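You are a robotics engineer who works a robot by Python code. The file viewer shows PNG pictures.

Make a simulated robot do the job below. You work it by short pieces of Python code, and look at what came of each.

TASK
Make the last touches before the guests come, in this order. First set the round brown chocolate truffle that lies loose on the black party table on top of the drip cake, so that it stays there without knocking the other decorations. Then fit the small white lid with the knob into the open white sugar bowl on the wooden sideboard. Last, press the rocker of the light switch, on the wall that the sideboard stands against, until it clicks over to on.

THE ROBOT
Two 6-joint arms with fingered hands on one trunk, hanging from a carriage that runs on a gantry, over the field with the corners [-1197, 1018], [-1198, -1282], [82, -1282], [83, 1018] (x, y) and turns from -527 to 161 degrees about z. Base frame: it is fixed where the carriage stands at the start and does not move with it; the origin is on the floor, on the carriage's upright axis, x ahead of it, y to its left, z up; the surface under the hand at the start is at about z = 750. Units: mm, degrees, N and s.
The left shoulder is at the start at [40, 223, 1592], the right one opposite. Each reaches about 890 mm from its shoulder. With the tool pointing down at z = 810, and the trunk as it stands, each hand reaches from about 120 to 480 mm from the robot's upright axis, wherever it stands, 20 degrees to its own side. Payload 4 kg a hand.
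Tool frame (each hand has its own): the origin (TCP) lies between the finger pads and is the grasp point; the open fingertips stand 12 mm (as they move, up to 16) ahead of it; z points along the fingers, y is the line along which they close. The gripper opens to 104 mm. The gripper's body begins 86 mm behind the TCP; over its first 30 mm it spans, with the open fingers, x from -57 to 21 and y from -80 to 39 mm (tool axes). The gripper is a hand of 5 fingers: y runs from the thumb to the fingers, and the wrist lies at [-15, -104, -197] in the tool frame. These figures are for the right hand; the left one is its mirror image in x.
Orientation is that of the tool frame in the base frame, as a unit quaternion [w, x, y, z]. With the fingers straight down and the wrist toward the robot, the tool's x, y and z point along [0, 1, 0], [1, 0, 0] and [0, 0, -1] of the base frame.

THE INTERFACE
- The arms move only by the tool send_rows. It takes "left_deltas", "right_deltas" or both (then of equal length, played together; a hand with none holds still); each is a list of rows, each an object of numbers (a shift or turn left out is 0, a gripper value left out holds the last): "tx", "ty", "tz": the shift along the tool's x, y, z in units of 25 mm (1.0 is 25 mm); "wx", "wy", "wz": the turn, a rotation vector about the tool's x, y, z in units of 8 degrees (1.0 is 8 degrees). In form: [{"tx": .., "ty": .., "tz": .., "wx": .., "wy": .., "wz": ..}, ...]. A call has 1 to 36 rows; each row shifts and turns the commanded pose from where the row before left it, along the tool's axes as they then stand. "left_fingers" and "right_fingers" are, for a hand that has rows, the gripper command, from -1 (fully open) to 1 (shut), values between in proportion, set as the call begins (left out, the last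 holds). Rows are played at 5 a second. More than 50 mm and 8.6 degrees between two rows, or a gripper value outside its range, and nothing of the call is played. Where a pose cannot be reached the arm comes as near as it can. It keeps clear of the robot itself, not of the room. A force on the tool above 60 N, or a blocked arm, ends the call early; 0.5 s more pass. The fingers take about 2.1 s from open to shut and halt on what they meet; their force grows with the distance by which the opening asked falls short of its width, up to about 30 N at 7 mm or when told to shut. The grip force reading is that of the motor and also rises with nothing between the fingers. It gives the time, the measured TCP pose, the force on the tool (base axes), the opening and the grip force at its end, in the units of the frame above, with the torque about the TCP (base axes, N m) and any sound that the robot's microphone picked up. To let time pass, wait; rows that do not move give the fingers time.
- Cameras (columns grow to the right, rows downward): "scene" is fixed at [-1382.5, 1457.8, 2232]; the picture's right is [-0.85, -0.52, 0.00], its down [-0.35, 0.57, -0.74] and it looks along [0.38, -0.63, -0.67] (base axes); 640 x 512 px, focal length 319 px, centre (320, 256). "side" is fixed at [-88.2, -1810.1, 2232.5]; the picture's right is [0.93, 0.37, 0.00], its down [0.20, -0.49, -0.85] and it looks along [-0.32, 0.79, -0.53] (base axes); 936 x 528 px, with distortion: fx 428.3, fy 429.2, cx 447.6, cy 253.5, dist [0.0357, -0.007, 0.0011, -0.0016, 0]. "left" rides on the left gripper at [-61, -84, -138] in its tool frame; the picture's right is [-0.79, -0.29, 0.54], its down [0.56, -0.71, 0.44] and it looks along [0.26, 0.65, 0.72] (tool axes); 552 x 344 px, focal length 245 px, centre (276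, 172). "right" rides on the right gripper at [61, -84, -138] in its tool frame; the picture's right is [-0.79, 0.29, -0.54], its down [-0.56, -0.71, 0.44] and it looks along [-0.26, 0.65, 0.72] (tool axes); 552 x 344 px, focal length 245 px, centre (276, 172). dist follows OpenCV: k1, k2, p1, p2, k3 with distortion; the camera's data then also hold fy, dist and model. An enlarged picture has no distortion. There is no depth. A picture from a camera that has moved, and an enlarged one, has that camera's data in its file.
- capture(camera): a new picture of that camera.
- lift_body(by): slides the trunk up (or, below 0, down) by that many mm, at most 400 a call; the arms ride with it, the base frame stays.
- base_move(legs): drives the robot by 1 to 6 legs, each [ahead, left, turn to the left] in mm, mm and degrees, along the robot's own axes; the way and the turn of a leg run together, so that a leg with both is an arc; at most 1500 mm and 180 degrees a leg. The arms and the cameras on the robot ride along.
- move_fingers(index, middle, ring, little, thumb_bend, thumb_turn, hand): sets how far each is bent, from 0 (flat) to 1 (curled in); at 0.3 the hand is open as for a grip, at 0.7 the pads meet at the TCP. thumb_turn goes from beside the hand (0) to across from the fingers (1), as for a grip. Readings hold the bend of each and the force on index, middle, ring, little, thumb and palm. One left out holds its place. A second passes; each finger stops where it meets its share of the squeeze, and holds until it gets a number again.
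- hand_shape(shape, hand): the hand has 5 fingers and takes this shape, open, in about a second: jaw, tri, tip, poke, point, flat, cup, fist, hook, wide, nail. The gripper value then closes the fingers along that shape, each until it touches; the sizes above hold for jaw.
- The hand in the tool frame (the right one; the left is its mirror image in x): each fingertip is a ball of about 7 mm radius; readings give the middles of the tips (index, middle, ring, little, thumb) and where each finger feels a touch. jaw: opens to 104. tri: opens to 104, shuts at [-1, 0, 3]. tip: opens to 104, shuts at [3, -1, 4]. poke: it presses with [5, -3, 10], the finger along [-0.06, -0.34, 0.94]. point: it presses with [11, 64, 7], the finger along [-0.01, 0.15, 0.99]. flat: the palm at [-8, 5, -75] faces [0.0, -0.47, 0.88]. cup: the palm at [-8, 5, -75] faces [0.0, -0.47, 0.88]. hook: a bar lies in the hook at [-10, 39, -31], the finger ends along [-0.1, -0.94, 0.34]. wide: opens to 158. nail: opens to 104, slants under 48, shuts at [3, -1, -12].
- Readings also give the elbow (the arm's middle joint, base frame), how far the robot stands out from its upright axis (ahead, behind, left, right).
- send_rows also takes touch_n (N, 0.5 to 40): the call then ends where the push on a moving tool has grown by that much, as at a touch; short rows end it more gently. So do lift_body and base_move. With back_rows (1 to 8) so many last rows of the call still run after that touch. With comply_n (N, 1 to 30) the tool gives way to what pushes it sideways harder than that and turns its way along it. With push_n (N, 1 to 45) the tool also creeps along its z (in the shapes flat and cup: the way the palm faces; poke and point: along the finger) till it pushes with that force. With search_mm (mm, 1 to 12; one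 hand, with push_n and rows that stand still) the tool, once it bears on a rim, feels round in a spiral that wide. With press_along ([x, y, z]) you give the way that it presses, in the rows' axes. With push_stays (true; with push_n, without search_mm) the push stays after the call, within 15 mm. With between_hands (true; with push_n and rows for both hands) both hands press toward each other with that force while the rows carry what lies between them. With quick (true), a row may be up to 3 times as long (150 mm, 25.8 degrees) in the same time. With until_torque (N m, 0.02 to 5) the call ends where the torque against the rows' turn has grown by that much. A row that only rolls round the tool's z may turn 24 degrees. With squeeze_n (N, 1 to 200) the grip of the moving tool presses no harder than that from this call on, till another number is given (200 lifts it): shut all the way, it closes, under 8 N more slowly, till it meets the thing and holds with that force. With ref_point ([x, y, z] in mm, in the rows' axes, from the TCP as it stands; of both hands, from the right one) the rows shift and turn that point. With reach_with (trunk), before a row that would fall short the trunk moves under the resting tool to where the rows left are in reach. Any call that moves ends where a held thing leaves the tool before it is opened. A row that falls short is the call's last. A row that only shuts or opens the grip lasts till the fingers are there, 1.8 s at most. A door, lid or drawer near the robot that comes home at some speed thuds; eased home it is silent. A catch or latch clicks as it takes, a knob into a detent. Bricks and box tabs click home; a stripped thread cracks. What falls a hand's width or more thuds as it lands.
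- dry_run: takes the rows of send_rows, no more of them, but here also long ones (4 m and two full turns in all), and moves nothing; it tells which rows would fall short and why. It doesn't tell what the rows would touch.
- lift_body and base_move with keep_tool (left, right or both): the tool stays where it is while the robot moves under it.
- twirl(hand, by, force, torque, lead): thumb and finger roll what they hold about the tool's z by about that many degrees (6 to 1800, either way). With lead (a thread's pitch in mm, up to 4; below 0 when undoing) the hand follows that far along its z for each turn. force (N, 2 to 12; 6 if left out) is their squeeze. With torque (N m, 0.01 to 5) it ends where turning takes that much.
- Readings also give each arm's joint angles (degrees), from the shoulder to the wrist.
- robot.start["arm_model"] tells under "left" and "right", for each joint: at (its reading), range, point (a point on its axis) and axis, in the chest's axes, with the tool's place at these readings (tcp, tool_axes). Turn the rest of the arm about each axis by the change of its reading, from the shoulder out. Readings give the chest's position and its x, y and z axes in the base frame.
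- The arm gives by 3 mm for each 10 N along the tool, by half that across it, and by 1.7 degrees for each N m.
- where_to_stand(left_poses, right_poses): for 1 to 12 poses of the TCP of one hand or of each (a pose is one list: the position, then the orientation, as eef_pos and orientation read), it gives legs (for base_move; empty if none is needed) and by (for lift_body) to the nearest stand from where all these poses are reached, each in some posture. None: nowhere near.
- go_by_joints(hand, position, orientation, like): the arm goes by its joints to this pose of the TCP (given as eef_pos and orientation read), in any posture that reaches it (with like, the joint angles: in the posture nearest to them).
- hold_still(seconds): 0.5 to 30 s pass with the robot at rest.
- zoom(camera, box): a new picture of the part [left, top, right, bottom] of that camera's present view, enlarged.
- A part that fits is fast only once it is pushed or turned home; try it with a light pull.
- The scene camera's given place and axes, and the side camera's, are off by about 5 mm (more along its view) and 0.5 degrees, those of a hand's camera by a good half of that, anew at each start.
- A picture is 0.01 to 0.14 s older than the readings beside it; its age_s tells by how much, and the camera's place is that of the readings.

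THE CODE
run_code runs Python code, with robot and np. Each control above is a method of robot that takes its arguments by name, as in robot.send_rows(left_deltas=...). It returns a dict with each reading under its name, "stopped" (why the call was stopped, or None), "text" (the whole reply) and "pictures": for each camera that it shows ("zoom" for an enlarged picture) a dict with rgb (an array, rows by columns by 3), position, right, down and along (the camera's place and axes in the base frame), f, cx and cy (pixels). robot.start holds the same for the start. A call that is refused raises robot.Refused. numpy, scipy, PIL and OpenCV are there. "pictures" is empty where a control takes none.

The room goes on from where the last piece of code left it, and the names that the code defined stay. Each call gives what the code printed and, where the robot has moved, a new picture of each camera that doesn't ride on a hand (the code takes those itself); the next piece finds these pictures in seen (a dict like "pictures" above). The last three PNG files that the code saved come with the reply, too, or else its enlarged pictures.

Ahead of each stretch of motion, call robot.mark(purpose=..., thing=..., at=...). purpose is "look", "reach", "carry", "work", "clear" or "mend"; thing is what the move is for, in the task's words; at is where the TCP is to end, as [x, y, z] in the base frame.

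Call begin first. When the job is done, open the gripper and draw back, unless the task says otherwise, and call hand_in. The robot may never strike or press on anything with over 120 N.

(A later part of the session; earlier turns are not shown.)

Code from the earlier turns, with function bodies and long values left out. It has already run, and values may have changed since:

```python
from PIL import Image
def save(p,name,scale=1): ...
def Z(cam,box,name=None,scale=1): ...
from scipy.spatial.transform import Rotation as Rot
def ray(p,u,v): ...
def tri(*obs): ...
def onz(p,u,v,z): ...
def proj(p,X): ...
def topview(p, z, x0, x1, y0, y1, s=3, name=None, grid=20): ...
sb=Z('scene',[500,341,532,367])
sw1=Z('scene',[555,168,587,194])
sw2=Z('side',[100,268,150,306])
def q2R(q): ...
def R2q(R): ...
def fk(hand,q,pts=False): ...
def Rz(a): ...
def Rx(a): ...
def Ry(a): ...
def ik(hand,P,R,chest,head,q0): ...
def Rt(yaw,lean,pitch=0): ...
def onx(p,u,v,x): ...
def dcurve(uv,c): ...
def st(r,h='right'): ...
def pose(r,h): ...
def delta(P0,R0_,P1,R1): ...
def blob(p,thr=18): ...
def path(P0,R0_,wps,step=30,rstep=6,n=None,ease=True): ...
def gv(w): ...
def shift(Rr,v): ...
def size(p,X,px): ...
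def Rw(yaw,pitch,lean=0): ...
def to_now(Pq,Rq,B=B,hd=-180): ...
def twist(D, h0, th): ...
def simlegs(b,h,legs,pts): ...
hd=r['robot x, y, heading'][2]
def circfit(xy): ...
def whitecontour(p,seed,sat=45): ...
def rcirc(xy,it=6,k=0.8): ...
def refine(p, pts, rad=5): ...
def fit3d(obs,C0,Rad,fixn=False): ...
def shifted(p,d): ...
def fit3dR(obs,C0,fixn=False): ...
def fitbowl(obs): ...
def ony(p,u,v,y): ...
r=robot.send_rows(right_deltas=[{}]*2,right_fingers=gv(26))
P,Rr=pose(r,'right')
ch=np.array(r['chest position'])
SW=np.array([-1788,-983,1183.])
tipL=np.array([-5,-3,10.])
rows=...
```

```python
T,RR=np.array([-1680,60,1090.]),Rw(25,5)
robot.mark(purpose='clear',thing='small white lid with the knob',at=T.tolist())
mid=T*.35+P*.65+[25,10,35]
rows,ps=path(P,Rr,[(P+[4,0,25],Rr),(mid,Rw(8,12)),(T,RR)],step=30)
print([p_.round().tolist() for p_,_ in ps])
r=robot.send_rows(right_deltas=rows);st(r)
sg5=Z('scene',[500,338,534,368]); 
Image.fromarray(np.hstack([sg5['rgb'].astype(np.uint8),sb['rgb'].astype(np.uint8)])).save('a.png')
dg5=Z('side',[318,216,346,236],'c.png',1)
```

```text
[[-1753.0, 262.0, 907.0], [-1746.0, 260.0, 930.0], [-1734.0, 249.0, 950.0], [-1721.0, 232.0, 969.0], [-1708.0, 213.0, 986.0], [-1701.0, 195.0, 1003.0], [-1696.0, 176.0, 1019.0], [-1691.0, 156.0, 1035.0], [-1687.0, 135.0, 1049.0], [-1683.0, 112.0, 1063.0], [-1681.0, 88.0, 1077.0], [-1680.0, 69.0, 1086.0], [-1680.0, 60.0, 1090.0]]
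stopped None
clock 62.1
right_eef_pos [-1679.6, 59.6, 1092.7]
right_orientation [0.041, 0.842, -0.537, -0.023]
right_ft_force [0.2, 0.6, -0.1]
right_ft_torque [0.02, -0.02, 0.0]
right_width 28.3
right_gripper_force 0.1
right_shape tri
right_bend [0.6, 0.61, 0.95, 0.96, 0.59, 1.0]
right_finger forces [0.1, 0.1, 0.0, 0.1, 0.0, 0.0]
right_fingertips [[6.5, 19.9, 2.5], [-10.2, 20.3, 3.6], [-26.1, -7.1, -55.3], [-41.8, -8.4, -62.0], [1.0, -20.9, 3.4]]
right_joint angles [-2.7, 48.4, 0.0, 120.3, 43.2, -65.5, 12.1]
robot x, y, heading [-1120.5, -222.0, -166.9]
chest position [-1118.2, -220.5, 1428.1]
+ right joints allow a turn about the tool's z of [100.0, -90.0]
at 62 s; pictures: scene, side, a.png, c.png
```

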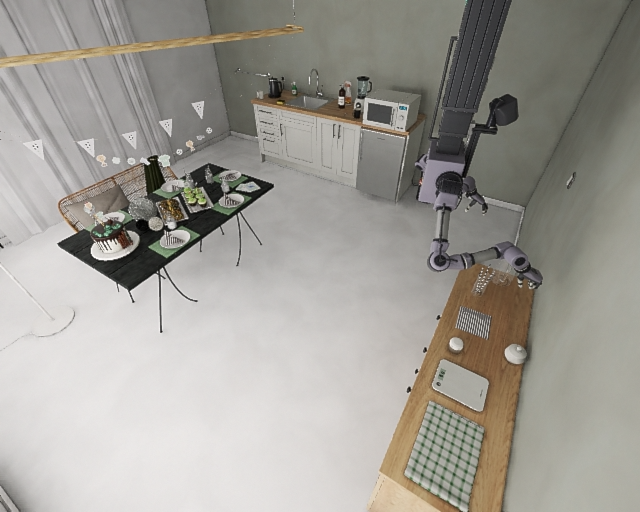

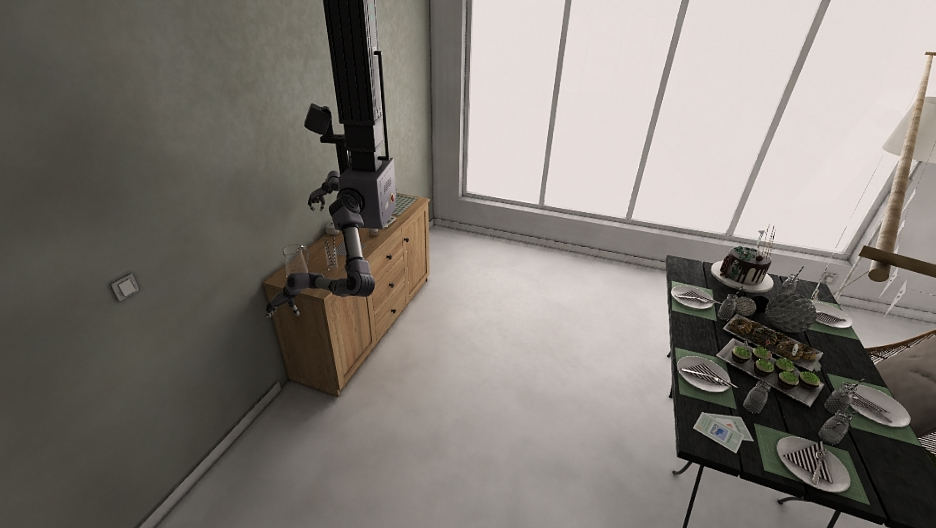

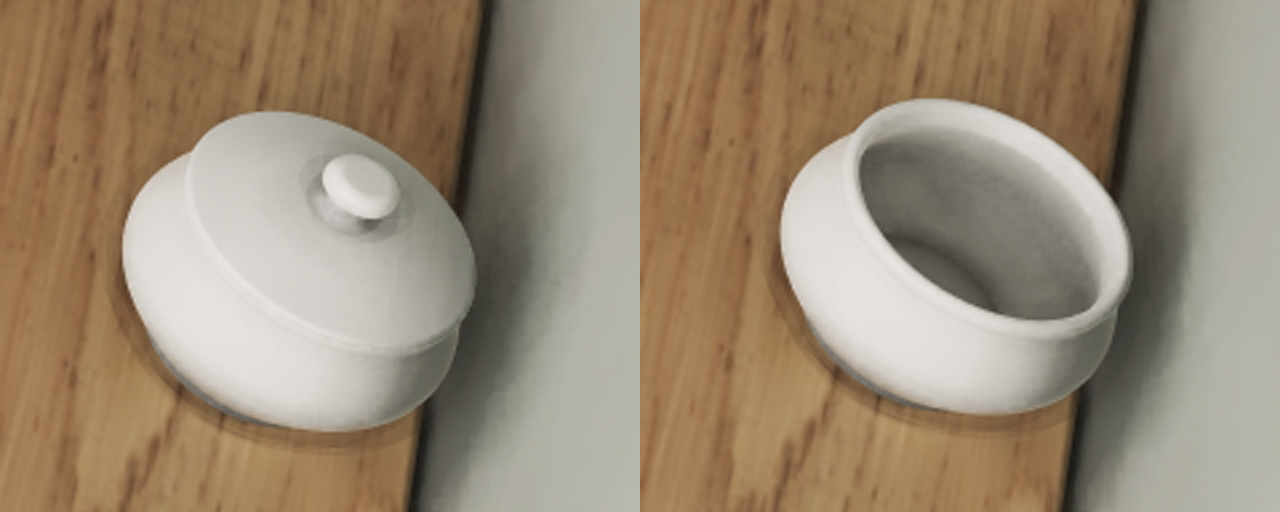

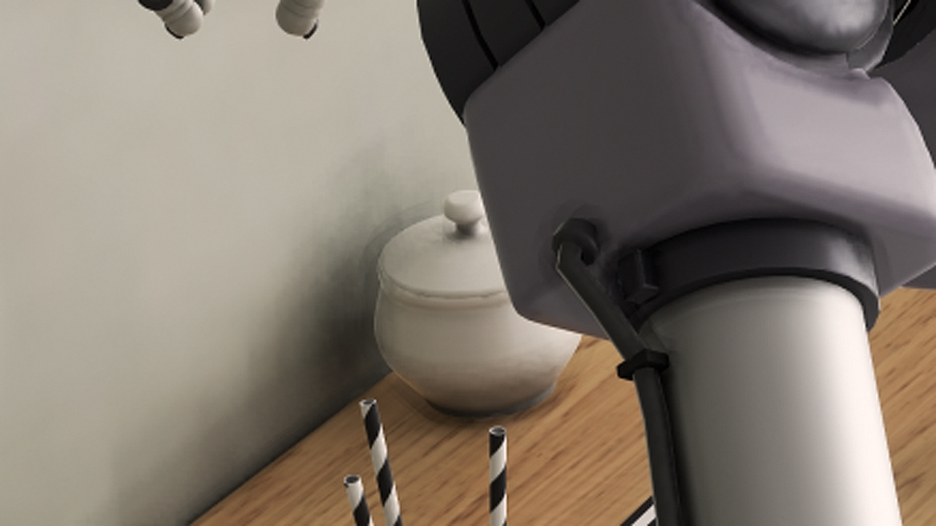

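```python
Bs=np.array([-1120,-670.]);hs=-180
chs=np.array([Bs[0],Bs[1],1428.]);ql=r['left_joint angles']
Rs=Rw(0,90);Ps=SW-Rs@tipL;Ppre=Ps+[90,0,0]
q2,e=ik('left',Ppre,Rs,chs,hs,[10,5,0,80,0,35,0]);print(q2,e,ik('left',Ps,Rs,chs,hs,q2))
Ts=[]
for s in np.linspace(0,1,11):
    q=np.array(ql)*(1-s)+q2*s;T,RT=fk('left',q);Ts.append(Rz(hs)@T+chs);print(round(s,1),Ts[-1].round(),(Rz(hs)@RT[:,2]).round(2))
chn=np.array(r['chest position']);hd0=r['robot x, y, heading'][2]
PL,RL=pose(r,'left')
for X in (Ppre,Ps):
    Pn,Rn=to_now(X,Rs,Bs,hs)
    print(robot.dry_run(left_deltas=[delta(PL,RL,Pn,Rn)])['text'].split('\n')[0])
b0=np.array(r['robot x, y, heading'][:2])
legs=[twist(Bs-b0,hd0,hs-hd0)];print(legs)
rel=Rz(-hd0)@(pose(r,'right')[0]-chn);simlegs(b0,hd0,legs,[(380,391),tuple(rel[:2])])
```

```text
[-1.8  8.1  0.  96.8  9.6 32.1 -1.8] 0.0 (array([14.2,  6.1,  0. , 76.9,  4.1, 35.9,  2.4]), 0.0)
0.0 [-1435. -1061.   966.] [ 0. -0. -1.]
0.1 [-1472. -1053.   974.] [-0.14  0.04 -0.99]
0.2 [-1507. -1045.   986.] [-0.29  0.08 -0.95]
0.3 [-1541. -1038.  1002.] [-0.43  0.11 -0.9 ]
0.4 [-1573. -1031.  1022.] [-0.57  0.12 -0.81]
0.5 [-1601. -1024.  1045.] [-0.69  0.13 -0.71]
0.6 [-1626. -1018.  1071.] [-0.8   0.13 -0.59]
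0.7 [-1647. -1011.  1098.] [-0.88  0.11 -0.45]
0.8 [-1665. -1004.  1127.] [-0.95  0.09 -0.31]
0.9 [-1679.  -996.  1156.] [-0.99  0.05 -0.15]
1.0 [-1688.  -988.  1186.] [-1.  0.  0.]
left hand would fall short: row 1 (row 1: joint 6 at its end (1 is at the shoulder); short by 39.0 mm and 10.0 degrees; another posture of the arm reaches the last pose; with reach_with the robot looks for a place from which the rows are in reach)
left hand would fall short: row 1 (row 1: the arm can't take that pose from this posture; short by 194.0 mm and 43.0 degrees; another posture of the arm reaches the last pose; with reach_with the robot looks for a place from which the rows are in reach)
[[50.71712161208235, 446.1038422946987, -13.099999999999994]]
[-1112.  -311.] -170 [[-1415.0, -765.0], [-1660.0, -6.0]]
[-1108.  -401.] -172 [[-1431.0, -840.0], [-1641.0, -71.0]]
[-1108.  -491.] -175 [[-1451.0, -915.0], [-1626.0, -137.0]]
[-1112.  -581.] -177 [[-1474.0, -989.0], [-1613.0, -203.0]]
[-1120.  -670.] -180 [[-1500.0, -1061.0], [-1603.0, -270.0]]
at 62 s; pictures: scene, side
```

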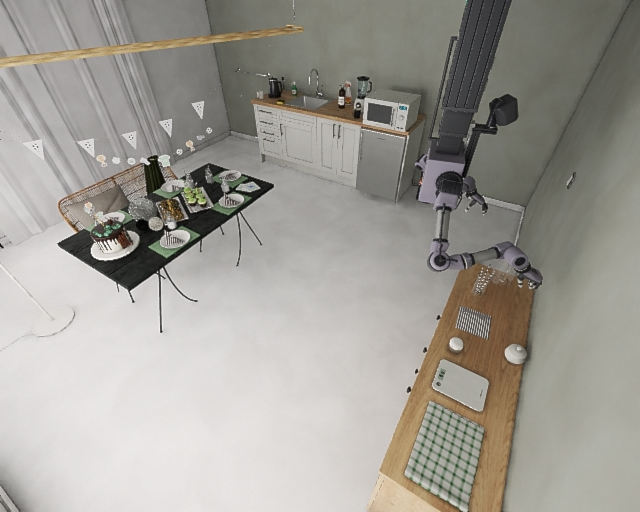

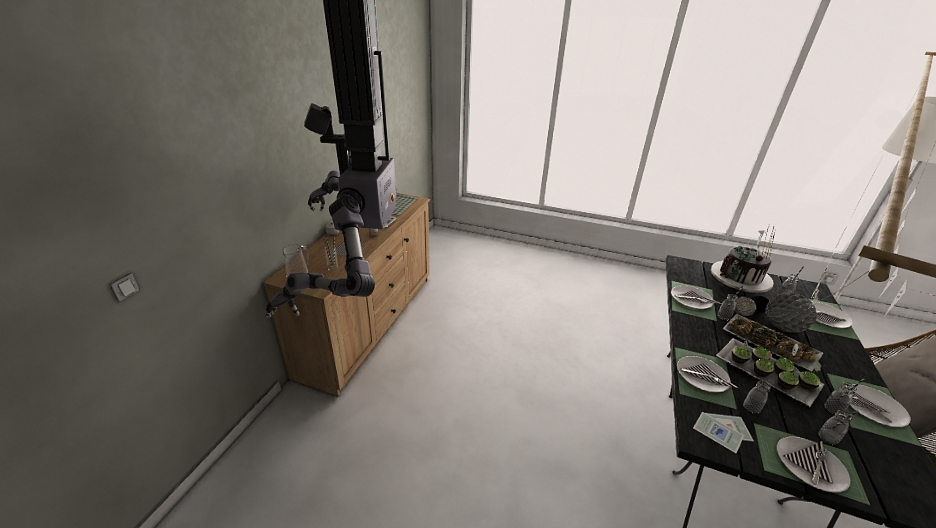

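```python
robot.mark(purpose='reach',thing='rocker of the light switch',at=Ps.round().tolist())
r=robot.base_move(legs=legs);st(r,'left');print(r['right_eef_pos'])
Lh=robot.capture(camera='left')['pictures']['left']
u,v=proj(Lh,[-1792,-982,1200]);print(u,v)
lh=Z('left',[int(u-45),int(max(v-30,0)),int(u+45),int(max(v-30,0)+60)],'a.png',2) if 45<u<507 and v>-20 else None
ch=np.array(r['chest position']);hd=r['robot x, y, heading'][2]
q2,e=ik('left',Ppre,Rs,ch,hd,q2);print(q2,e)
if r['stopped'] is None and e<1:
    r=robot.hand_shape(shape='poke',hand='left')
    r=robot.go_by_joints(hand='left',position=Ppre.tolist(),orientation=R2q(Rs),like=q2.tolist());st(r,'left')
Li=robot.capture(camera='left')['pictures']['left'];save(Li,'l.png',2)
u,v=proj(Li,[-1792,-982,1200]);print(u,v)
li=Z('left',[int(u-80),int(v-55),int(u+80),int(v+55)],'b.png',2)
```

```text
stopped None
clock 65.0
left_eef_pos [-1285.0, -1111.1, 965.6]
left_orientation [0.0, 0.783, -0.622, 0.0]
left_ft_force [-0.1, 0.4, -0.6]
left_ft_torque [0.03, -0.03, -0.02]
left_width 103.8
left_gripper_force 0.1
left_shape jaw
left_bend [0.3, 0.3, 0.3, 0.3, 0.3, 0.98]
left_finger forces [0.1, 0.0, 0.0, 0.0, 0.0, 0.0]
left_fingertips [[-10.7, 57.8, 3.1], [9.4, 58.9, 4.1], [31.2, 59.1, -0.2], [55.0, 54.4, -17.6], [-0.3, -59.0, 2.7]]
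left_joint angles [-41.2, 46.9, 0.0, 127.0, 12.1, -45.8, 37.8]
robot x, y, heading [-1068.5, -657.8, -166.7]
chest position [-1068.5, -660.5, 1428.4]
+ cut short leg 1
[-1629.6, -380.0, 1092.8]
206.19120327936042 -373.30466099487523
[ 19.   -5.6   0.   67.6 -18.8  41.6  17. ] 0.0
Traceback (most recent call last):
  File "code55", line 11, in <module>
    r=robot.go_by_joints(hand='left',position=Ppre.tolist(),orientation=R2q(Rs),like=q2.tolist());st(r,'left')
Refused: it found no way there; nothing moved
at 67 s; pictures: scene, side
```

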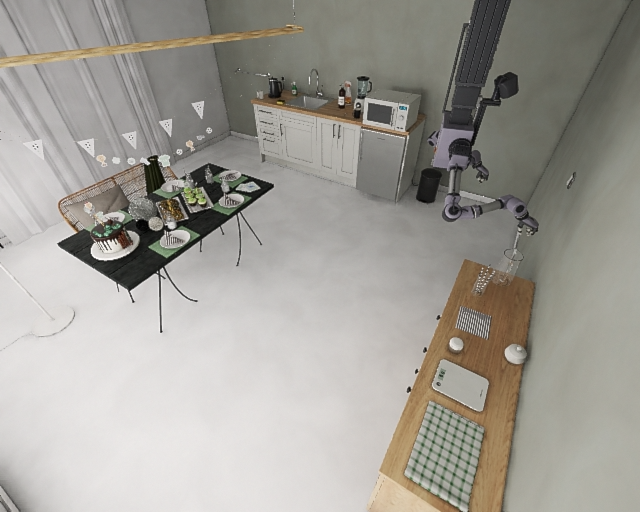

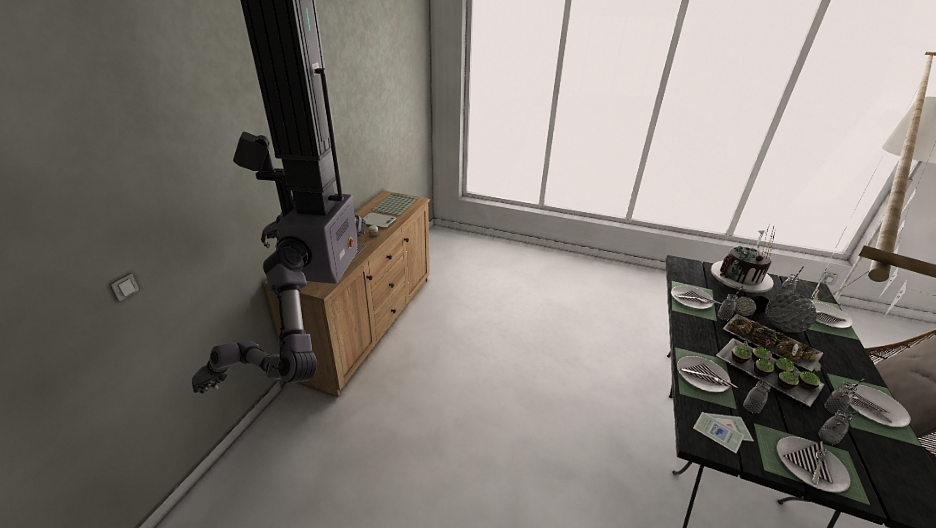

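```python
print(r['text'])
PL,RL=pose(r,'left');ql=r['left_joint angles']
for s in np.linspace(0,1,11):
    q=np.array(ql)*(1-s)+q2*s;T,RT=fk('left',q);print(round(s,1),q.round(),(Rz(hd)@T+ch).round())
for yaw in (0,10,-10):
  for X in (90,0):
    Rq=Rw(yaw,90);Pq=SW+[X,0,0]-Rq@tipL
    print(yaw,X,ik('left',Pq,Rq,ch,hd,q2),robot.dry_run(left_deltas=[delta(PL,RL,Pq,Rq)])['text'].split('\n')[0])
print(robot.where_to_stand(left_poses=[Ppre.tolist()+R2q(Rs),(Ps-[10,0,0]).tolist()+R2q(Rs)])['text'])
```

```text
clock: 66.6
left_eef_pos: [-1284.9, -1111.3, 965.6]
left_orientation: [0.0, 0.783, -0.622, 0.0]
left_ft_force: [0.5, -0.3, 0.4]
left_ft_torque: [0.03, -0.02, 0.03]
left_width: 0.0
left_gripper_force: 0.0
left_shape: poke
left_bend: [0.73, 0.9, 0.93, 0.92, 1.0, 0.88]
left_finger forces: [0.0, 0.1, 0.0, 0.0, 0.0, 0.0]
left_fingertips: [[-4.8, -7.0, 1.2], [9.7, -3.5, -43.5], [26.0, -7.8, -51.8], [41.9, -8.6, -56.2], [-15.2, 1.5, -34.0]]
left_joint angles: [-41.2, 46.9, 0.0, 127.0, 12.0, -45.7, 37.9]
left_elbow: [-867.9, -1104.2, 1232.7]
right_eef_pos: [-1629.6, -380.3, 1092.8]
right_orientation: [0.041, 0.842, -0.537, -0.022]
right_ft_force: [0.2, 0.3, -0.6]
right_ft_torque: [0.0, -0.01, -0.01]
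right_width: 28.3
right_gripper_force: 0.1
right_shape: tri
right_bend: [0.6, 0.61, 0.95, 0.96, 0.59, 1.0]
right_finger forces: [0.0, 0.0, 0.0, 0.0, 0.0, 0.1]
right_fingertips: [[6.5, 19.9, 2.5], [-10.2, 20.3, 3.6], [-26.1, -7.1, -55.3], [-41.8, -8.4, -62.0], [1.0, -20.9, 3.4]]
right_joint angles: [-2.8, 48.5, 0.0, 120.3, 43.3, -65.4, 12.2]
right_elbow: [-1236.5, -210.6, 1201.4]
trunk travel left (down, up): [-601.0, 199.0]
robot x, y, heading: [-1068.5, -658.3, -166.7]
stands out: [542.0, 166.0, 555.0, 560.0]
chest position: [-1068.5, -660.8, 1428.4]
chest axes: [[-0.9738, -0.2273, 0.0], [0.2273, -0.9738, 0.0], [0.0, 0.0, 1.0]]
0.0 [-41.  47.   0. 127.  12. -46.  38.] [-1285. -1113.   966.]
0.1 [-35.  42.   0. 121.   9. -37.  36.] [-1332. -1131.   971.]
0.2 [-29.  36.   0. 115.   6. -28.  34.] [-1376. -1145.   980.]
0.3 [-23.  31.   0. 109.   3. -20.  32.] [-1419. -1153.   991.]
0.4 [-17.  26.   0. 103.  -0. -11.  30.] [-1460. -1154.  1005.]
0.5 [-11.  21.   0.  97.  -3.  -2.  27.] [-1501. -1148.  1023.]
0.6 [-5. 15.  0. 91. -6.  7. 25.] [-1542. -1133.  1044.]
0.7 [  1.  10.   0.  85. -10.  15.  23.] [-1583. -1109.  1070.]
0.8 [  7.   5.   0.  79. -13.  24.  21.] [-1622. -1077.  1102.]
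0.9 [ 13.  -0.   0.  74. -16.  33.  19.] [-1657. -1036.  1141.]
1.0 [ 19.  -6.   0.  68. -19.  42.  17.] [-1688.  -988.  1185.]
0 90 (array([ 19. ,  -5.6,   0. ,  67.6, -18.8,  41.6,  17. ]), 0.0) left hand would fall short: row 1 (row 1: the arm can't take that pose from this posture; short by 94.0 mm and 18.0 degrees; another posture of the arm reaches the last pose; with reach_with the robot looks for a place from which the rows are in reach)
0 0 (array([ 39.5,  -6.5,   0. ,  35. , -13. ,  52.8,   9.5]), 0.0) every row is in reach
10 90 (array([ 17.3, -10.4,   0. ,  71.8, -10. ,  37.6,   0.1]), 0.0) left hand would fall short: row 1 (row 1: the arm can't take that pose from this posture; short by 92.0 mm and 17.0 degrees; another posture of the arm reaches the last pose; with reach_with the robot looks for a place from which the rows are in reach)
10 0 (array([ 36.8, -10.1,   0. ,  41.6,  -3.5,  48.2,  -5.8]), 0.0) left hand would fall short: row 1 (row 1: the arm can't take that pose from this posture; short by 113.0 mm and 18.0 degrees; another posture of the arm reaches the last pose; with reach_with the robot looks for a place from which the rows are in reach)
-10 90 (array([ 22.1,  -1.2,   0. ,  61.4, -25.5,  48.4,  30.9]), 0.0) every row is in reach
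-10 0 (array([ 46.4,  -3. ,   0. ,  20.3, -20.3,  63.2,  20.9]), 0.0) every row is in reach
legs: [[75.0, 0.0, 0.0]]
by: -100.0
at 67 s; pictures: scene, side
```

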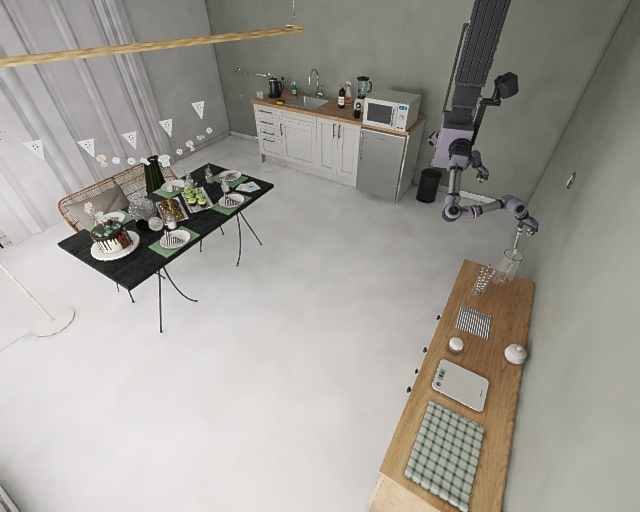

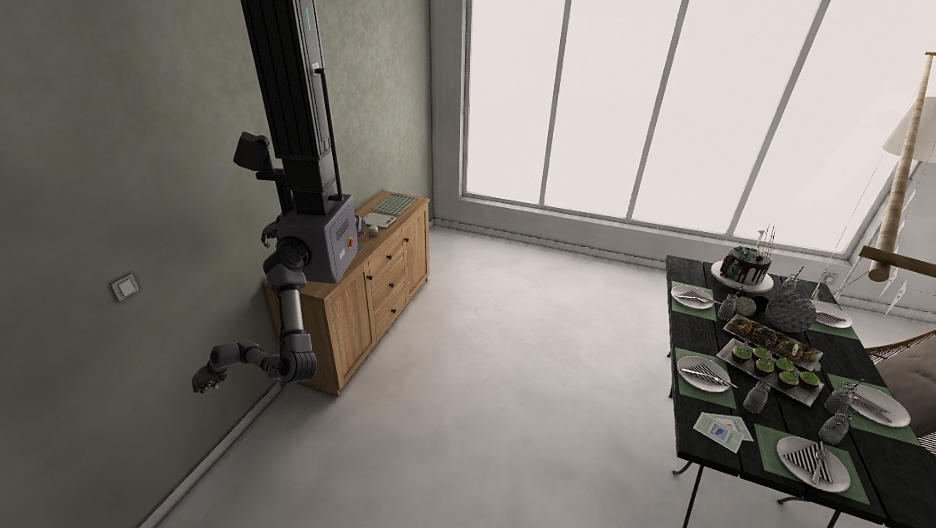

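```python
def simq(hand,ps,q):
    qs=[np.array(q,float)];es=[]
    for p_,R_ in ps:
        q,e=ik(hand,p_,R_,ch,hd,qs[-1]);qs.append(q);es.append(e)
    return np.array(qs),max(es)
cands={}
for yaw in (0,-4,-8):
    Rq=Rw(yaw,90);Pq=SW+[70,0,0]-Rq@tipL
    rows,ps=path(PL,RL,[(Pq,Rq)],step=35,rstep=5.5)
    qs,e=simq('left',ps,ql)
    rows2=rows+path(Pq,Rq,[(Pq-[85,0,0],Rq)],n=3)[0]
    print('straight',yaw,len(rows),e,np.abs(np.diff(qs,axis=0)).max(0).round(),qs[-1],robot.dry_run(left_deltas=rows2)['text'].split('\n')[0])
    cands[('s',yaw)]=(rows,ps,qs)
    qe,_=ik('left',Pq,Rq,ch,hd,q2)
    n=19;w=np.ones(n);w[0]=.5;w[-1]=.35;w[-2]=.75;ss=np.cumsum(w)/w.sum()
    def W(q):
        T,RT=fk('left',q);return Rz(hd)@T+ch,Rz(hd)@RT
    e0=PL-W(ql)[0];ps=[];Pp,Rp_=PL,RL;rows=[]
    for s in ss:
        T,RT=W(np.array(ql)*(1-s)+qe*s);T=T+e0*(1-s);RT=Rot.from_matrix(RT).as_matrix();rows.append(delta(Pp,Rp_,T,RT));Pp,Rp_=T,RT;ps.append((T,RT))
    rows2=rows+path(Pq,Rq,[(Pq-[85,0,0],Rq)],n=3)[0]
    print('joint',yaw,qe,robot.dry_run(left_deltas=rows2)['text'].split('\n')[0])
    cands[('j',yaw)]=(rows,ps,None)
```

```text
straight 0 19 7.3 [ 5.  9.  0. 12. 79.  9. 70.] [  22.     8.3    0.    70.9  164.   -36.7 -151. ] left hand would fall short: row 15, 16, 17, 18 (row 15: the arm can't take that pose from this posture; short by 12.0 mm and 2.0 degrees; another posture of the arm reaches the last pose; with reach_with the robot looks for a place from which the rows are in reach)
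joint 0 [ 22.8  -5.8   0.   62.2 -17.8  43.   15.5] every row is in reach
straight -4 19 0.0 [ 5.  6.  0. 10. 58.  9. 52.] [  23.1    9.3    0.    68.7  162.4  -39.8 -146.6] every row is in reach
joint -4 [ 23.9  -4.1   0.   59.8 -20.9  45.5  21.5] every row is in reach
straight -8 19 0.0 [ 6.  4.  0. 10. 42.  8. 38.] [  24.3   10.4    0.    67.3  158.9  -42.  -140.4] every row is in reach
joint -8 [ 25.3  -2.4   0.   57.  -23.6  48.5  26.9] left hand would fall short: row 22 (row 22: the arm is stretched; short by 6.0 mm and 0.0 degrees; another posture of the arm reaches the last pose; with reach_with the robot looks for a place from which the rows are in reach)
at 67 s; pictures: scene, side
```

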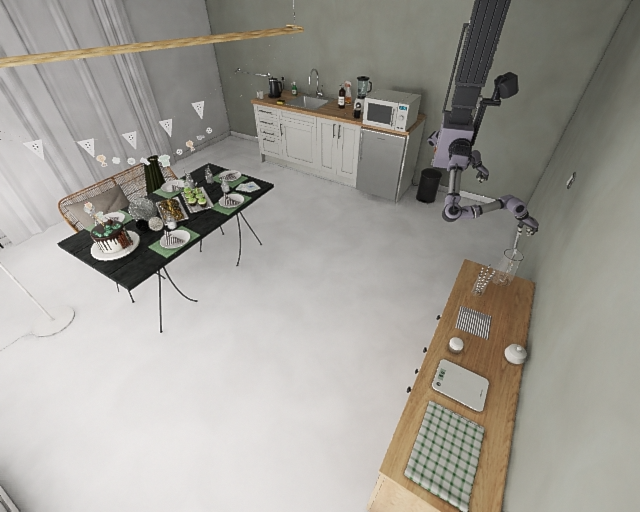

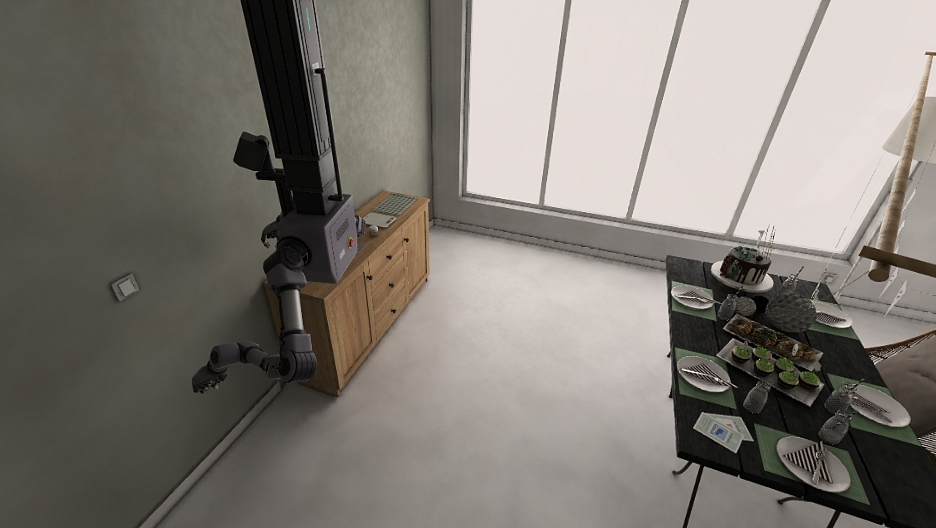

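```python
rows,ps,_=cands[('j',0)]
print(max(25*np.linalg.norm([x['tx'],x['ty'],x['tz']]) for x in rows),max(8*np.linalg.norm([x['wx'],x['wy'],x['wz']]) for x in rows))
r=robot.send_rows(left_deltas=rows);st(r,'left')
Li=robot.capture(camera='left')['pictures']['left'];save(Li,'l.png',2)
u,v=proj(Li,[-1792,-982,1200]);print(u,v)
li=Z('left',[int(u-80),int(v-55),int(u+80),int(v+55)],'a.png',2)
si=Z('side',[100,265,170,315],'b.png',1)
```

```text
42.28313476605801 5.784883585834089
stopped None
clock 70.9
left_eef_pos [-1709.0, -989.8, 1187.1]
left_orientation [-0.499, -0.501, 0.502, 0.498]
left_ft_force [-0.3, 0.8, -0.2]
left_ft_torque [0.02, 0.03, 0.01]
left_width 0.0
left_gripper_force 0.1
left_shape poke
left_bend [0.71, 0.93, 0.95, 0.96, 1.0, 1.0]
left_finger forces [0.1, 0.0, 0.0, 0.0, 0.0, 0.0]
left_fingertips [[-5.2, 0.0, 3.2], [10.0, -4.4, -46.7], [26.9, -7.0, -54.9], [42.5, -8.7, -60.7], [-5.8, -3.7, -41.2]]
left_joint angles [22.8, -5.5, 0.0, 62.6, -17.7, 42.4, 15.6]
robot x, y, heading [-1068.5, -658.3, -166.7]
chest position [-1068.5, -660.7, 1428.4]
+ left joints allow a turn about the tool's z of [180.0, -20.0]
326.69868059929246 230.2666851459176
at 71 s; pictures: scene, side, l.png, a.png, b.png
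```

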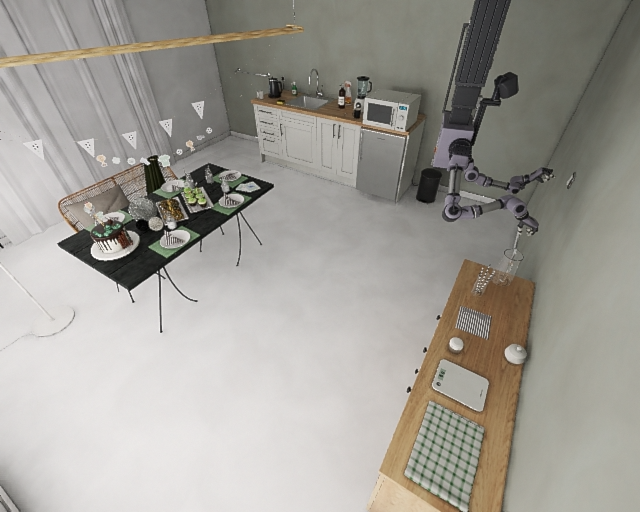

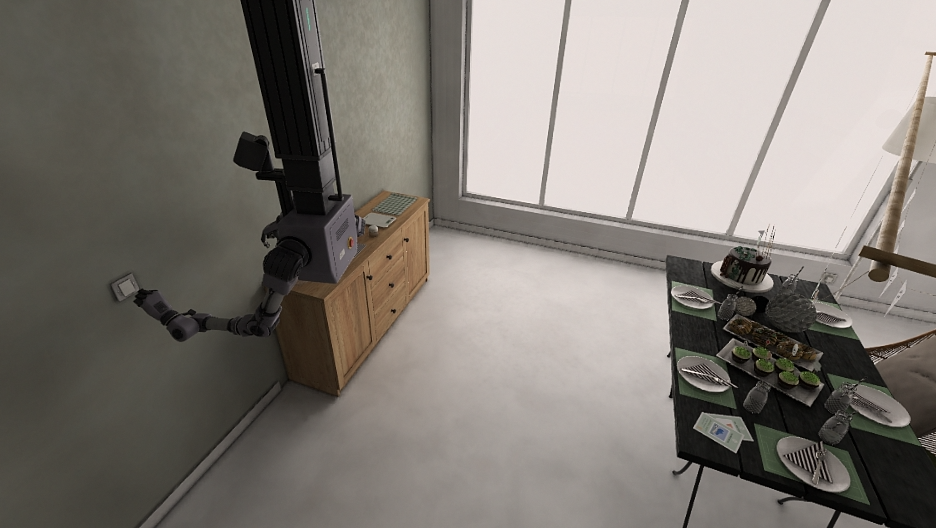

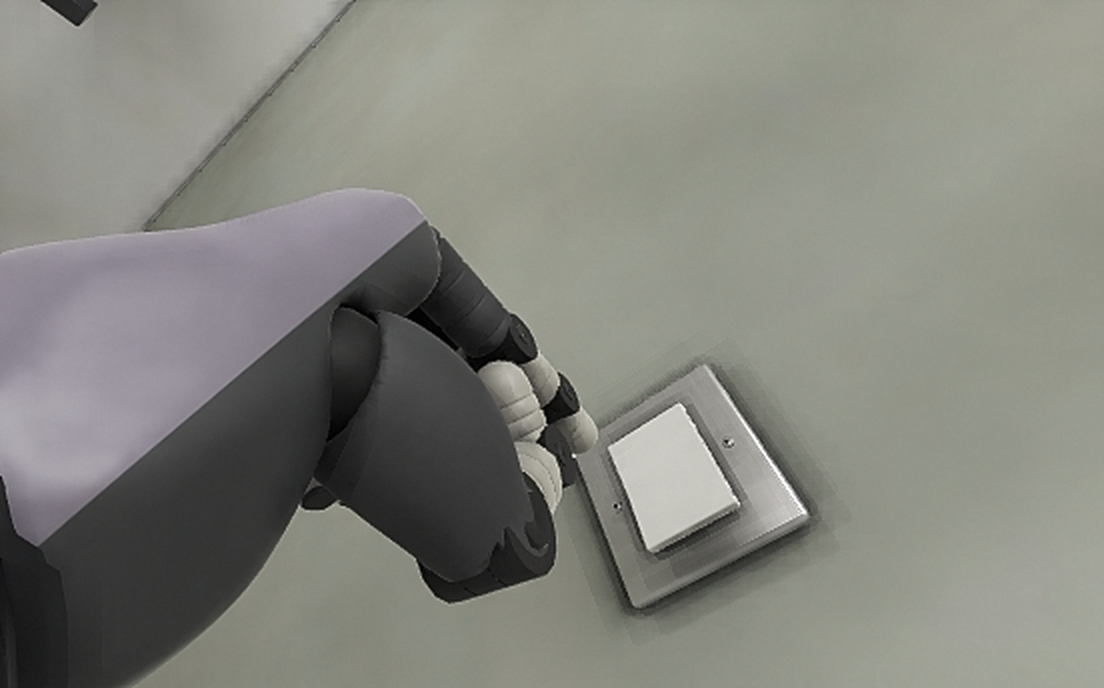

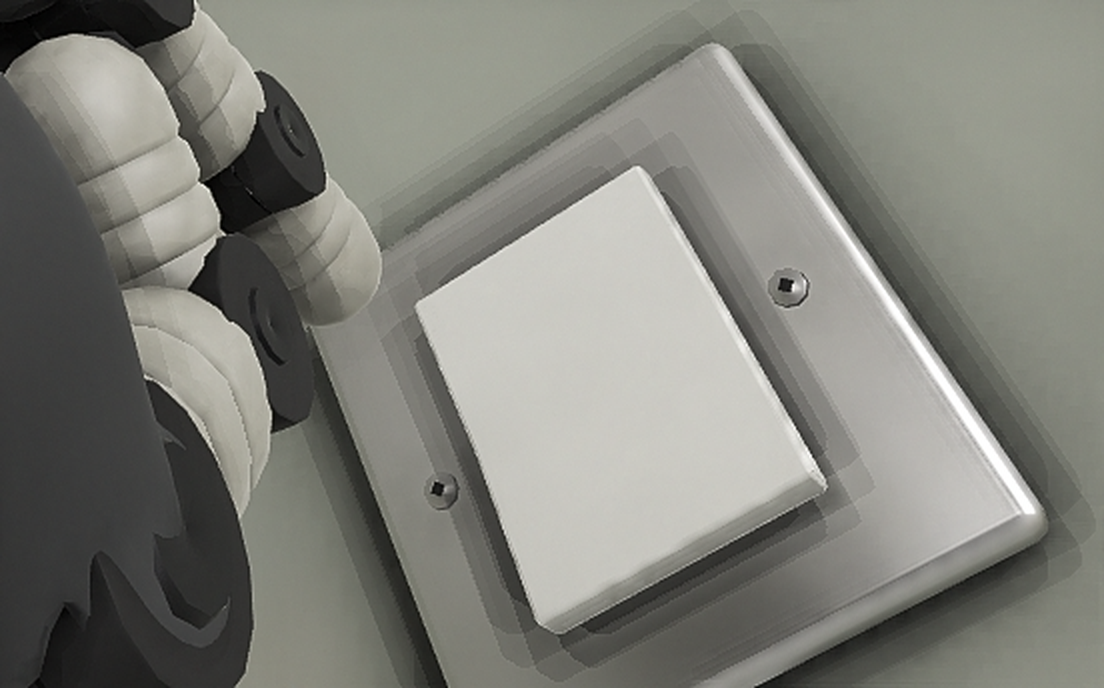

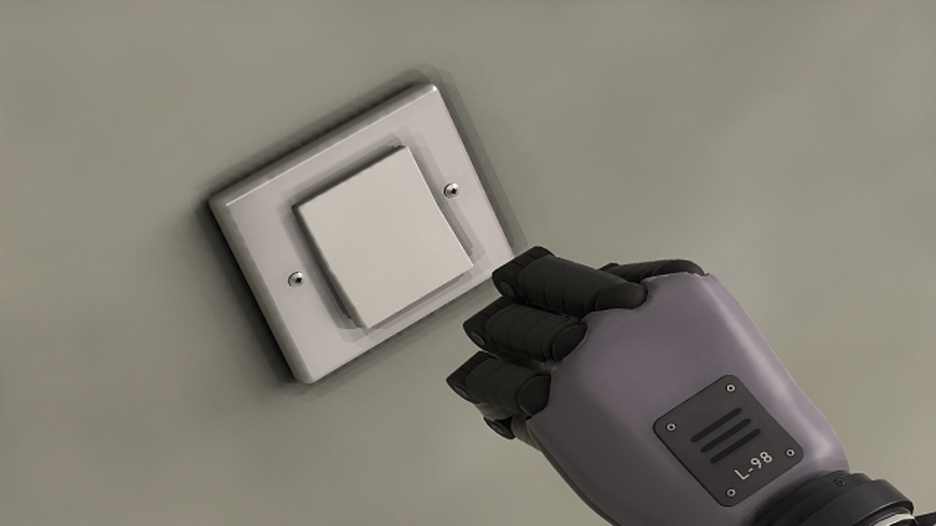

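```python
for n,a,b,c_ in (('screwR',(788,287),(1221-640,209),(311,280)),('screwL',(440,490),(1016-640,326),None),('topR',(638,168),(1163-640,153),(341,203)),('topL',(416,304),(1018-640,233),(342,158)),('botR',(812,474),(1249-640,306),(249,319)),('botL',(538,620),(1110-640,391),(252,273))):
    print(n,tri((li,a[0]/2,a[1]/2),(sw2,*b)), tri((li,a[0]/2,a[1]/2),(sw1,*c_)) if c_ else '', onx(li,a[0]/2,a[1]/2,-1797 if 'screw' in n else (-1793 if 'top' in n else -1786)))
PL,RL=pose(r,'left');tip=PL+RL@np.array(r['left_fingertips'][0]);print('tip',tip,proj(li,tip)*2)
```

```text
screwR (array([-1806.3,  -948.1,  1195.9]), [0.8, 0.8]) (array([-1807. ,  -950.1,  1198.5]), [2.8, 2.8]) [-1797.   -947.9  1191.8]
screwL (array([-1805.1, -1011.8,  1196.1]), [2.0, 2.0])  [-1797.  -1010.5  1191.6]
topR (array([-1801.8,  -958.1,  1223.8]), [0.7, 0.7]) (array([-1804.2,  -960.3,  1227.5]), [2.7, 2.7]) [-1793.   -957.5  1218.8]
topL (array([-1801.3, -1002.1,  1224.2]), [1.3, 1.3]) (array([-1804.1, -1005.4,  1227.2]), [2.3, 2.3]) [-1793.  -1000.5  1219.1]
botR (array([-1797.5,  -957.5,  1168.4]), [1.6, 1.6]) (array([-1797. ,  -960.7,  1171.2]), [4.1, 4.1]) [-1786.   -957.2  1164.1]
botL (array([-1795.4, -1001.9,  1168.4]), [2.1, 2.1]) (array([-1797.3, -1006.1,  1171.1]), [3.7, 3.7]) [-1786.  -1000.3  1164.4]
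tip [-1712.1999112  -984.6000296  1187.0704003] [304.28940033 270.6183229 ]
at 71 s; pictures: none, as the robot has not moved
```

```python
tt=np.array(r['left_fingertips'][0])
Rq=Rw(0,90)
Pa_=np.array([-1775,-980,1177.])-Rq@tt
rows,ps=path(PL,RL,[(Pa_,Rq)],step=20,n=5)
press=[shift(Rq,[-2,0,0])]*13
print(robot.dry_run(left_deltas=rows+press)['text'].split('\n')[0])
r=robot.send_rows(left_deltas=rows);st(r,'left')
robot.mark(purpose='work',thing='rocker of the light switch',at=(Pa_-[18,0,0]).round().tolist())
PL,RL=pose(r,'left');tip=PL+RL@np.array(r['left_fingertips'][0]);print('tip',tip)
if r['stopped'] is None and abs(tip[1]+980)<5 and abs(tip[2]-1177)<4:
    r=robot.send_rows(left_deltas=press,touch_n=8);print(r['text'])
li2=Z('left',[220,130,420,290],'a.png',2)
s3=Z('scene',[550,165,587,195],'b.png',1)
```

```text
left hand would fall short: row 18 (row 18: the arm is stretched; short by 3.0 mm and 0.0 degrees; the last pose is in reach with the trunk moved by -100.0 mm; with reach_with the robot looks for a place from which the rows are in reach)
stopped None
clock 72.4
left_eef_pos [-1771.6, -984.5, 1176.4]
left_orientation [0.502, 0.499, -0.498, -0.501]
left_ft_force [0.2, -0.4, 0.4]
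left_ft_torque [0.0, 0.03, 0.0]
left_width 0.0
left_gripper_force 0.0
left_shape poke
left_bend [0.71, 0.93, 0.95, 0.96, 1.0, 1.0]
left_finger forces [0.0, 0.0, 0.0, 0.1, 0.0, 0.0]
left_fingertips [[-5.2, 0.0, 3.2], [10.0, -4.4, -46.7], [26.9, -7.0, -54.9], [42.5, -8.7, -60.7], [-5.8, -3.7, -41.2]]
left_joint angles [38.4, -6.5, 0.0, 34.9, -12.6, 54.3, 8.9]
robot x, y, heading [-1068.5, -658.3, -166.7]
chest position [-1068.5, -660.7, 1428.4]
+ left joints allow a turn about the tool's z of [180.0, -140.0]
tip [-1774.8103359   -979.30641034  1176.41923101]
clock: 74.6
left_eef_pos: [-1782.5, -985.2, 1177.2]
left_orientation: [-0.501, -0.499, 0.498, 0.501]
left_ft_force: [3.1, -0.3, -0.4]
left_ft_torque: [0.01, -0.02, -0.04]
left_width: 0.0
left_gripper_force: 0.0
left_shape: poke
left_bend: [0.72, 0.93, 0.95, 0.96, 1.0, 1.0]
left_finger forces: [2.9, 0.1, 0.1, 0.1, 0.1, 0.0]
left_fingertips: [[-5.2, -2.2, 2.6], [10.0, -4.4, -46.7], [26.9, -7.0, -54.9], [42.5, -8.7, -60.7], [-5.8, -3.7, -41.2]]
left_touch: [[-8.9, 1.3, 10.6], -, -, -, -]
left_joint angles: [43.0, -6.6, 0.0, 26.7, -11.5, 57.7, 7.7]
left_elbow: [-1312.9, -905.2, 1199.1]
right_eef_pos: [-1629.2, -380.3, 1092.6]
right_orientation: [0.041, 0.842, -0.537, -0.022]
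right_ft_force: [-0.4, 0.2, 0.1]
right_ft_torque: [-0.03, 0.0, 0.0]
right_width: 28.3
right_gripper_force: 0.0
right_shape: tri
right_bend: [0.6, 0.61, 0.95, 0.96, 0.59, 1.0]
right_finger forces: [0.0, 0.0, 0.1, 0.0, 0.0, 0.0]
right_fingertips: [[6.5, 19.9, 2.5], [-10.2, 20.3, 3.6], [-26.1, -7.1, -55.3], [-41.8, -8.4, -62.0], [1.0, -20.9, 3.4]]
right_joint angles: [-2.8, 48.5, 0.0, 120.3, 43.3, -65.4, 12.2]
right_elbow: [-1236.6, -207.3, 1200.2]
left joints allow a turn about the tool's z of: [180.0, -140.0]
trunk travel left (down, up): [-601.0, 199.0]
robot x, y, heading: [-1068.6, -658.3, -166.7]
stands out: [782.0, 94.0, 285.0, 560.0]
chest position: [-1068.3, -660.8, 1428.4]
chest axes: [[-0.9739, -0.2272, -0.0003], [0.2272, -0.9739, 0.0001], [-0.0003, 0.0, 1.0]]
heard: click
stopped in row 9 (left hand): the force on the tool changed by as much as was asked; the commanded pose now lies on the row's line, as far along as the tool got
at 75 s; pictures: scene, side, a.png, b.png
```

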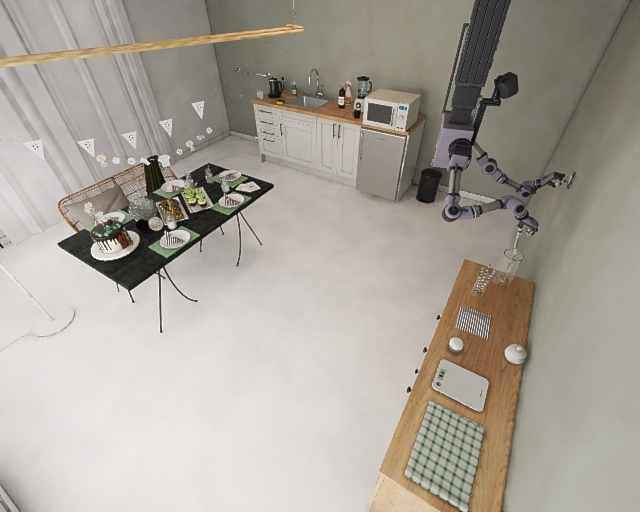

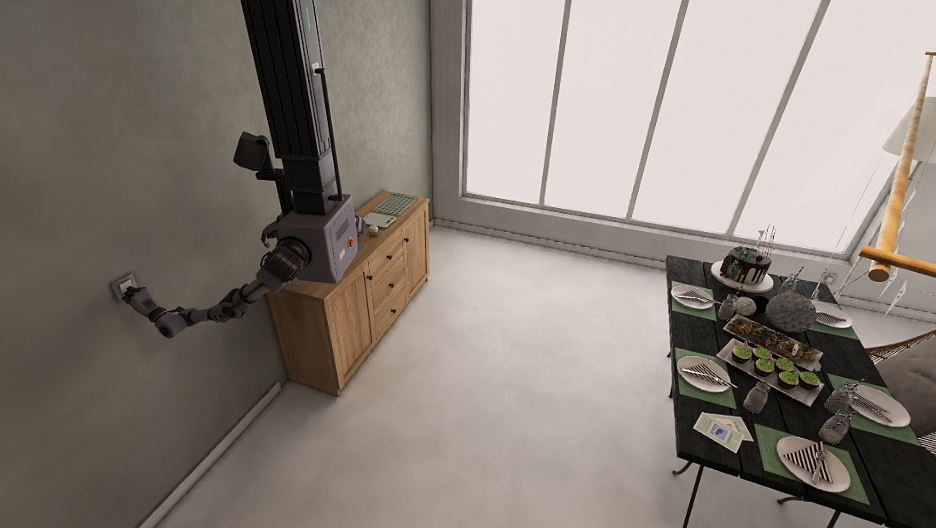

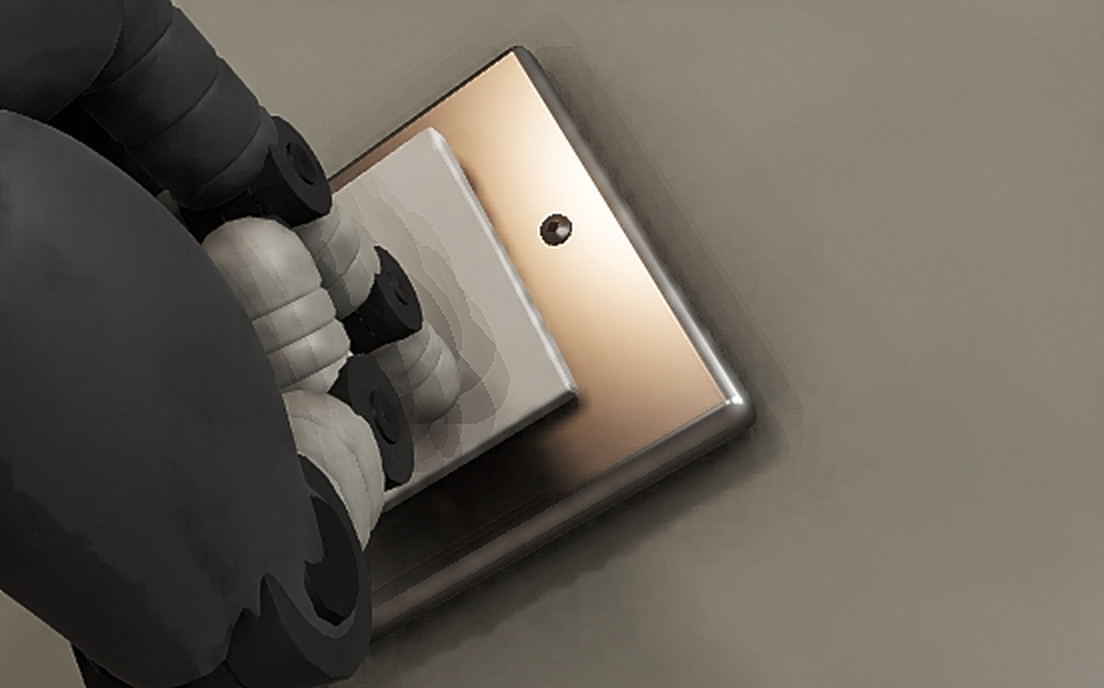

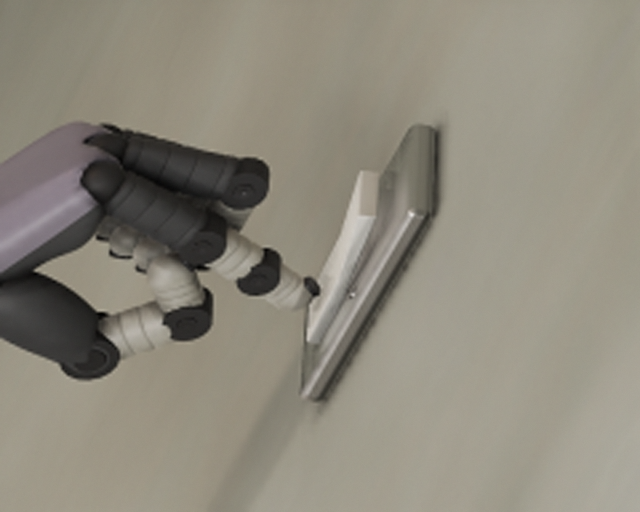

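```python
PL,RL=pose(r,'left')
T=PL+[140,-30,-15]
robot.mark(purpose='clear',thing='rocker of the light switch',at=T.round().tolist())
rows,ps=path(PL,RL,[(PL+[30,0,0],RL),(T,RL)],step=28)
d=robot.dry_run(left_deltas=rows);print(d['text'].split('\n')[0])
if d['text'].startswith('every'):
    r=robot.send_rows(left_deltas=rows,right_deltas=[{}]*len(rows),right_fingers=-1)
    r=robot.hand_shape(shape='jaw',hand='left');print(r['text'])
f1=Z('scene',[555,168,587,194]);f2=Z('scene',[85,200,135,250]);f3=Z('scene',[430,240,560,400]);f4=Z('side',[715,222,785,292]);f5=Z('scene',[500,338,534,368])
u8=lambda p:p['rgb'].astype(np.uint8)
Image.fromarray(np.vstack([np.hstack([u8(f2),u8(f1)]),np.hstack([u8(f5),u8(f3)])])).save('a.png')
save(f4,'b.png')
```

```text
every row is in reach
clock: 77.6
left_eef_pos: [-1642.4, -1013.9, 1160.3]
left_orientation: [0.501, 0.499, -0.498, -0.501]
left_ft_force: [-0.4, 0.3, 0.1]
left_ft_torque: [0.01, 0.0, 0.0]
left_width: 96.2
left_gripper_force: 0.1
left_shape: jaw
left_bend: [0.33, 0.33, 0.36, 0.41, 0.34, 0.98]
left_finger forces: [0.0, 0.1, 0.0, 0.0, 0.1, 0.0]
left_fingertips: [[-9.6, 54.2, 3.4], [9.3, 55.8, 3.9], [30.9, 50.6, 1.9], [52.1, 44.9, -13.8], [0.4, -55.5, 3.0]]
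left_joint angles: [13.0, -1.3, 0.0, 71.5, -15.6, 44.5, 18.1]
left_elbow: [-1163.0, -902.2, 1099.9]
right_eef_pos: [-1629.6, -380.3, 1092.8]
right_orientation: [0.041, 0.842, -0.537, -0.022]
right_ft_force: [0.2, 0.0, 0.7]
right_ft_torque: [-0.01, 0.01, 0.02]
right_width: 96.5
right_gripper_force: 0.1
right_shape: tri
right_bend: [0.31, 0.3, 0.95, 0.96, 0.33, 0.98]
right_finger forces: [0.1, 0.1, 0.1, 0.0, 0.0, 0.0]
right_fingertips: [[10.7, 57.7, 3.4], [-10.0, 59.3, 4.4], [-26.1, -7.1, -55.3], [-41.8, -8.4, -62.0], [-0.1, -60.0, 0.7]]
right_joint angles: [-2.8, 48.5, 0.0, 120.3, 43.3, -65.4, 12.2]
right_elbow: [-1236.6, -207.3, 1200.2]
trunk travel left (down, up): [-601.0, 199.0]
robot x, y, heading: [-1068.5, -658.3, -166.7]
stands out: [660.0, 94.0, 318.0, 560.0]
chest position: [-1068.5, -660.8, 1428.4]
chest axes: [[-0.9738, -0.2273, 0.0], [0.2273, -0.9738, 0.0], [0.0, 0.0, 1.0]]
at 78 s; pictures: scene, side, a.png, b.png
```

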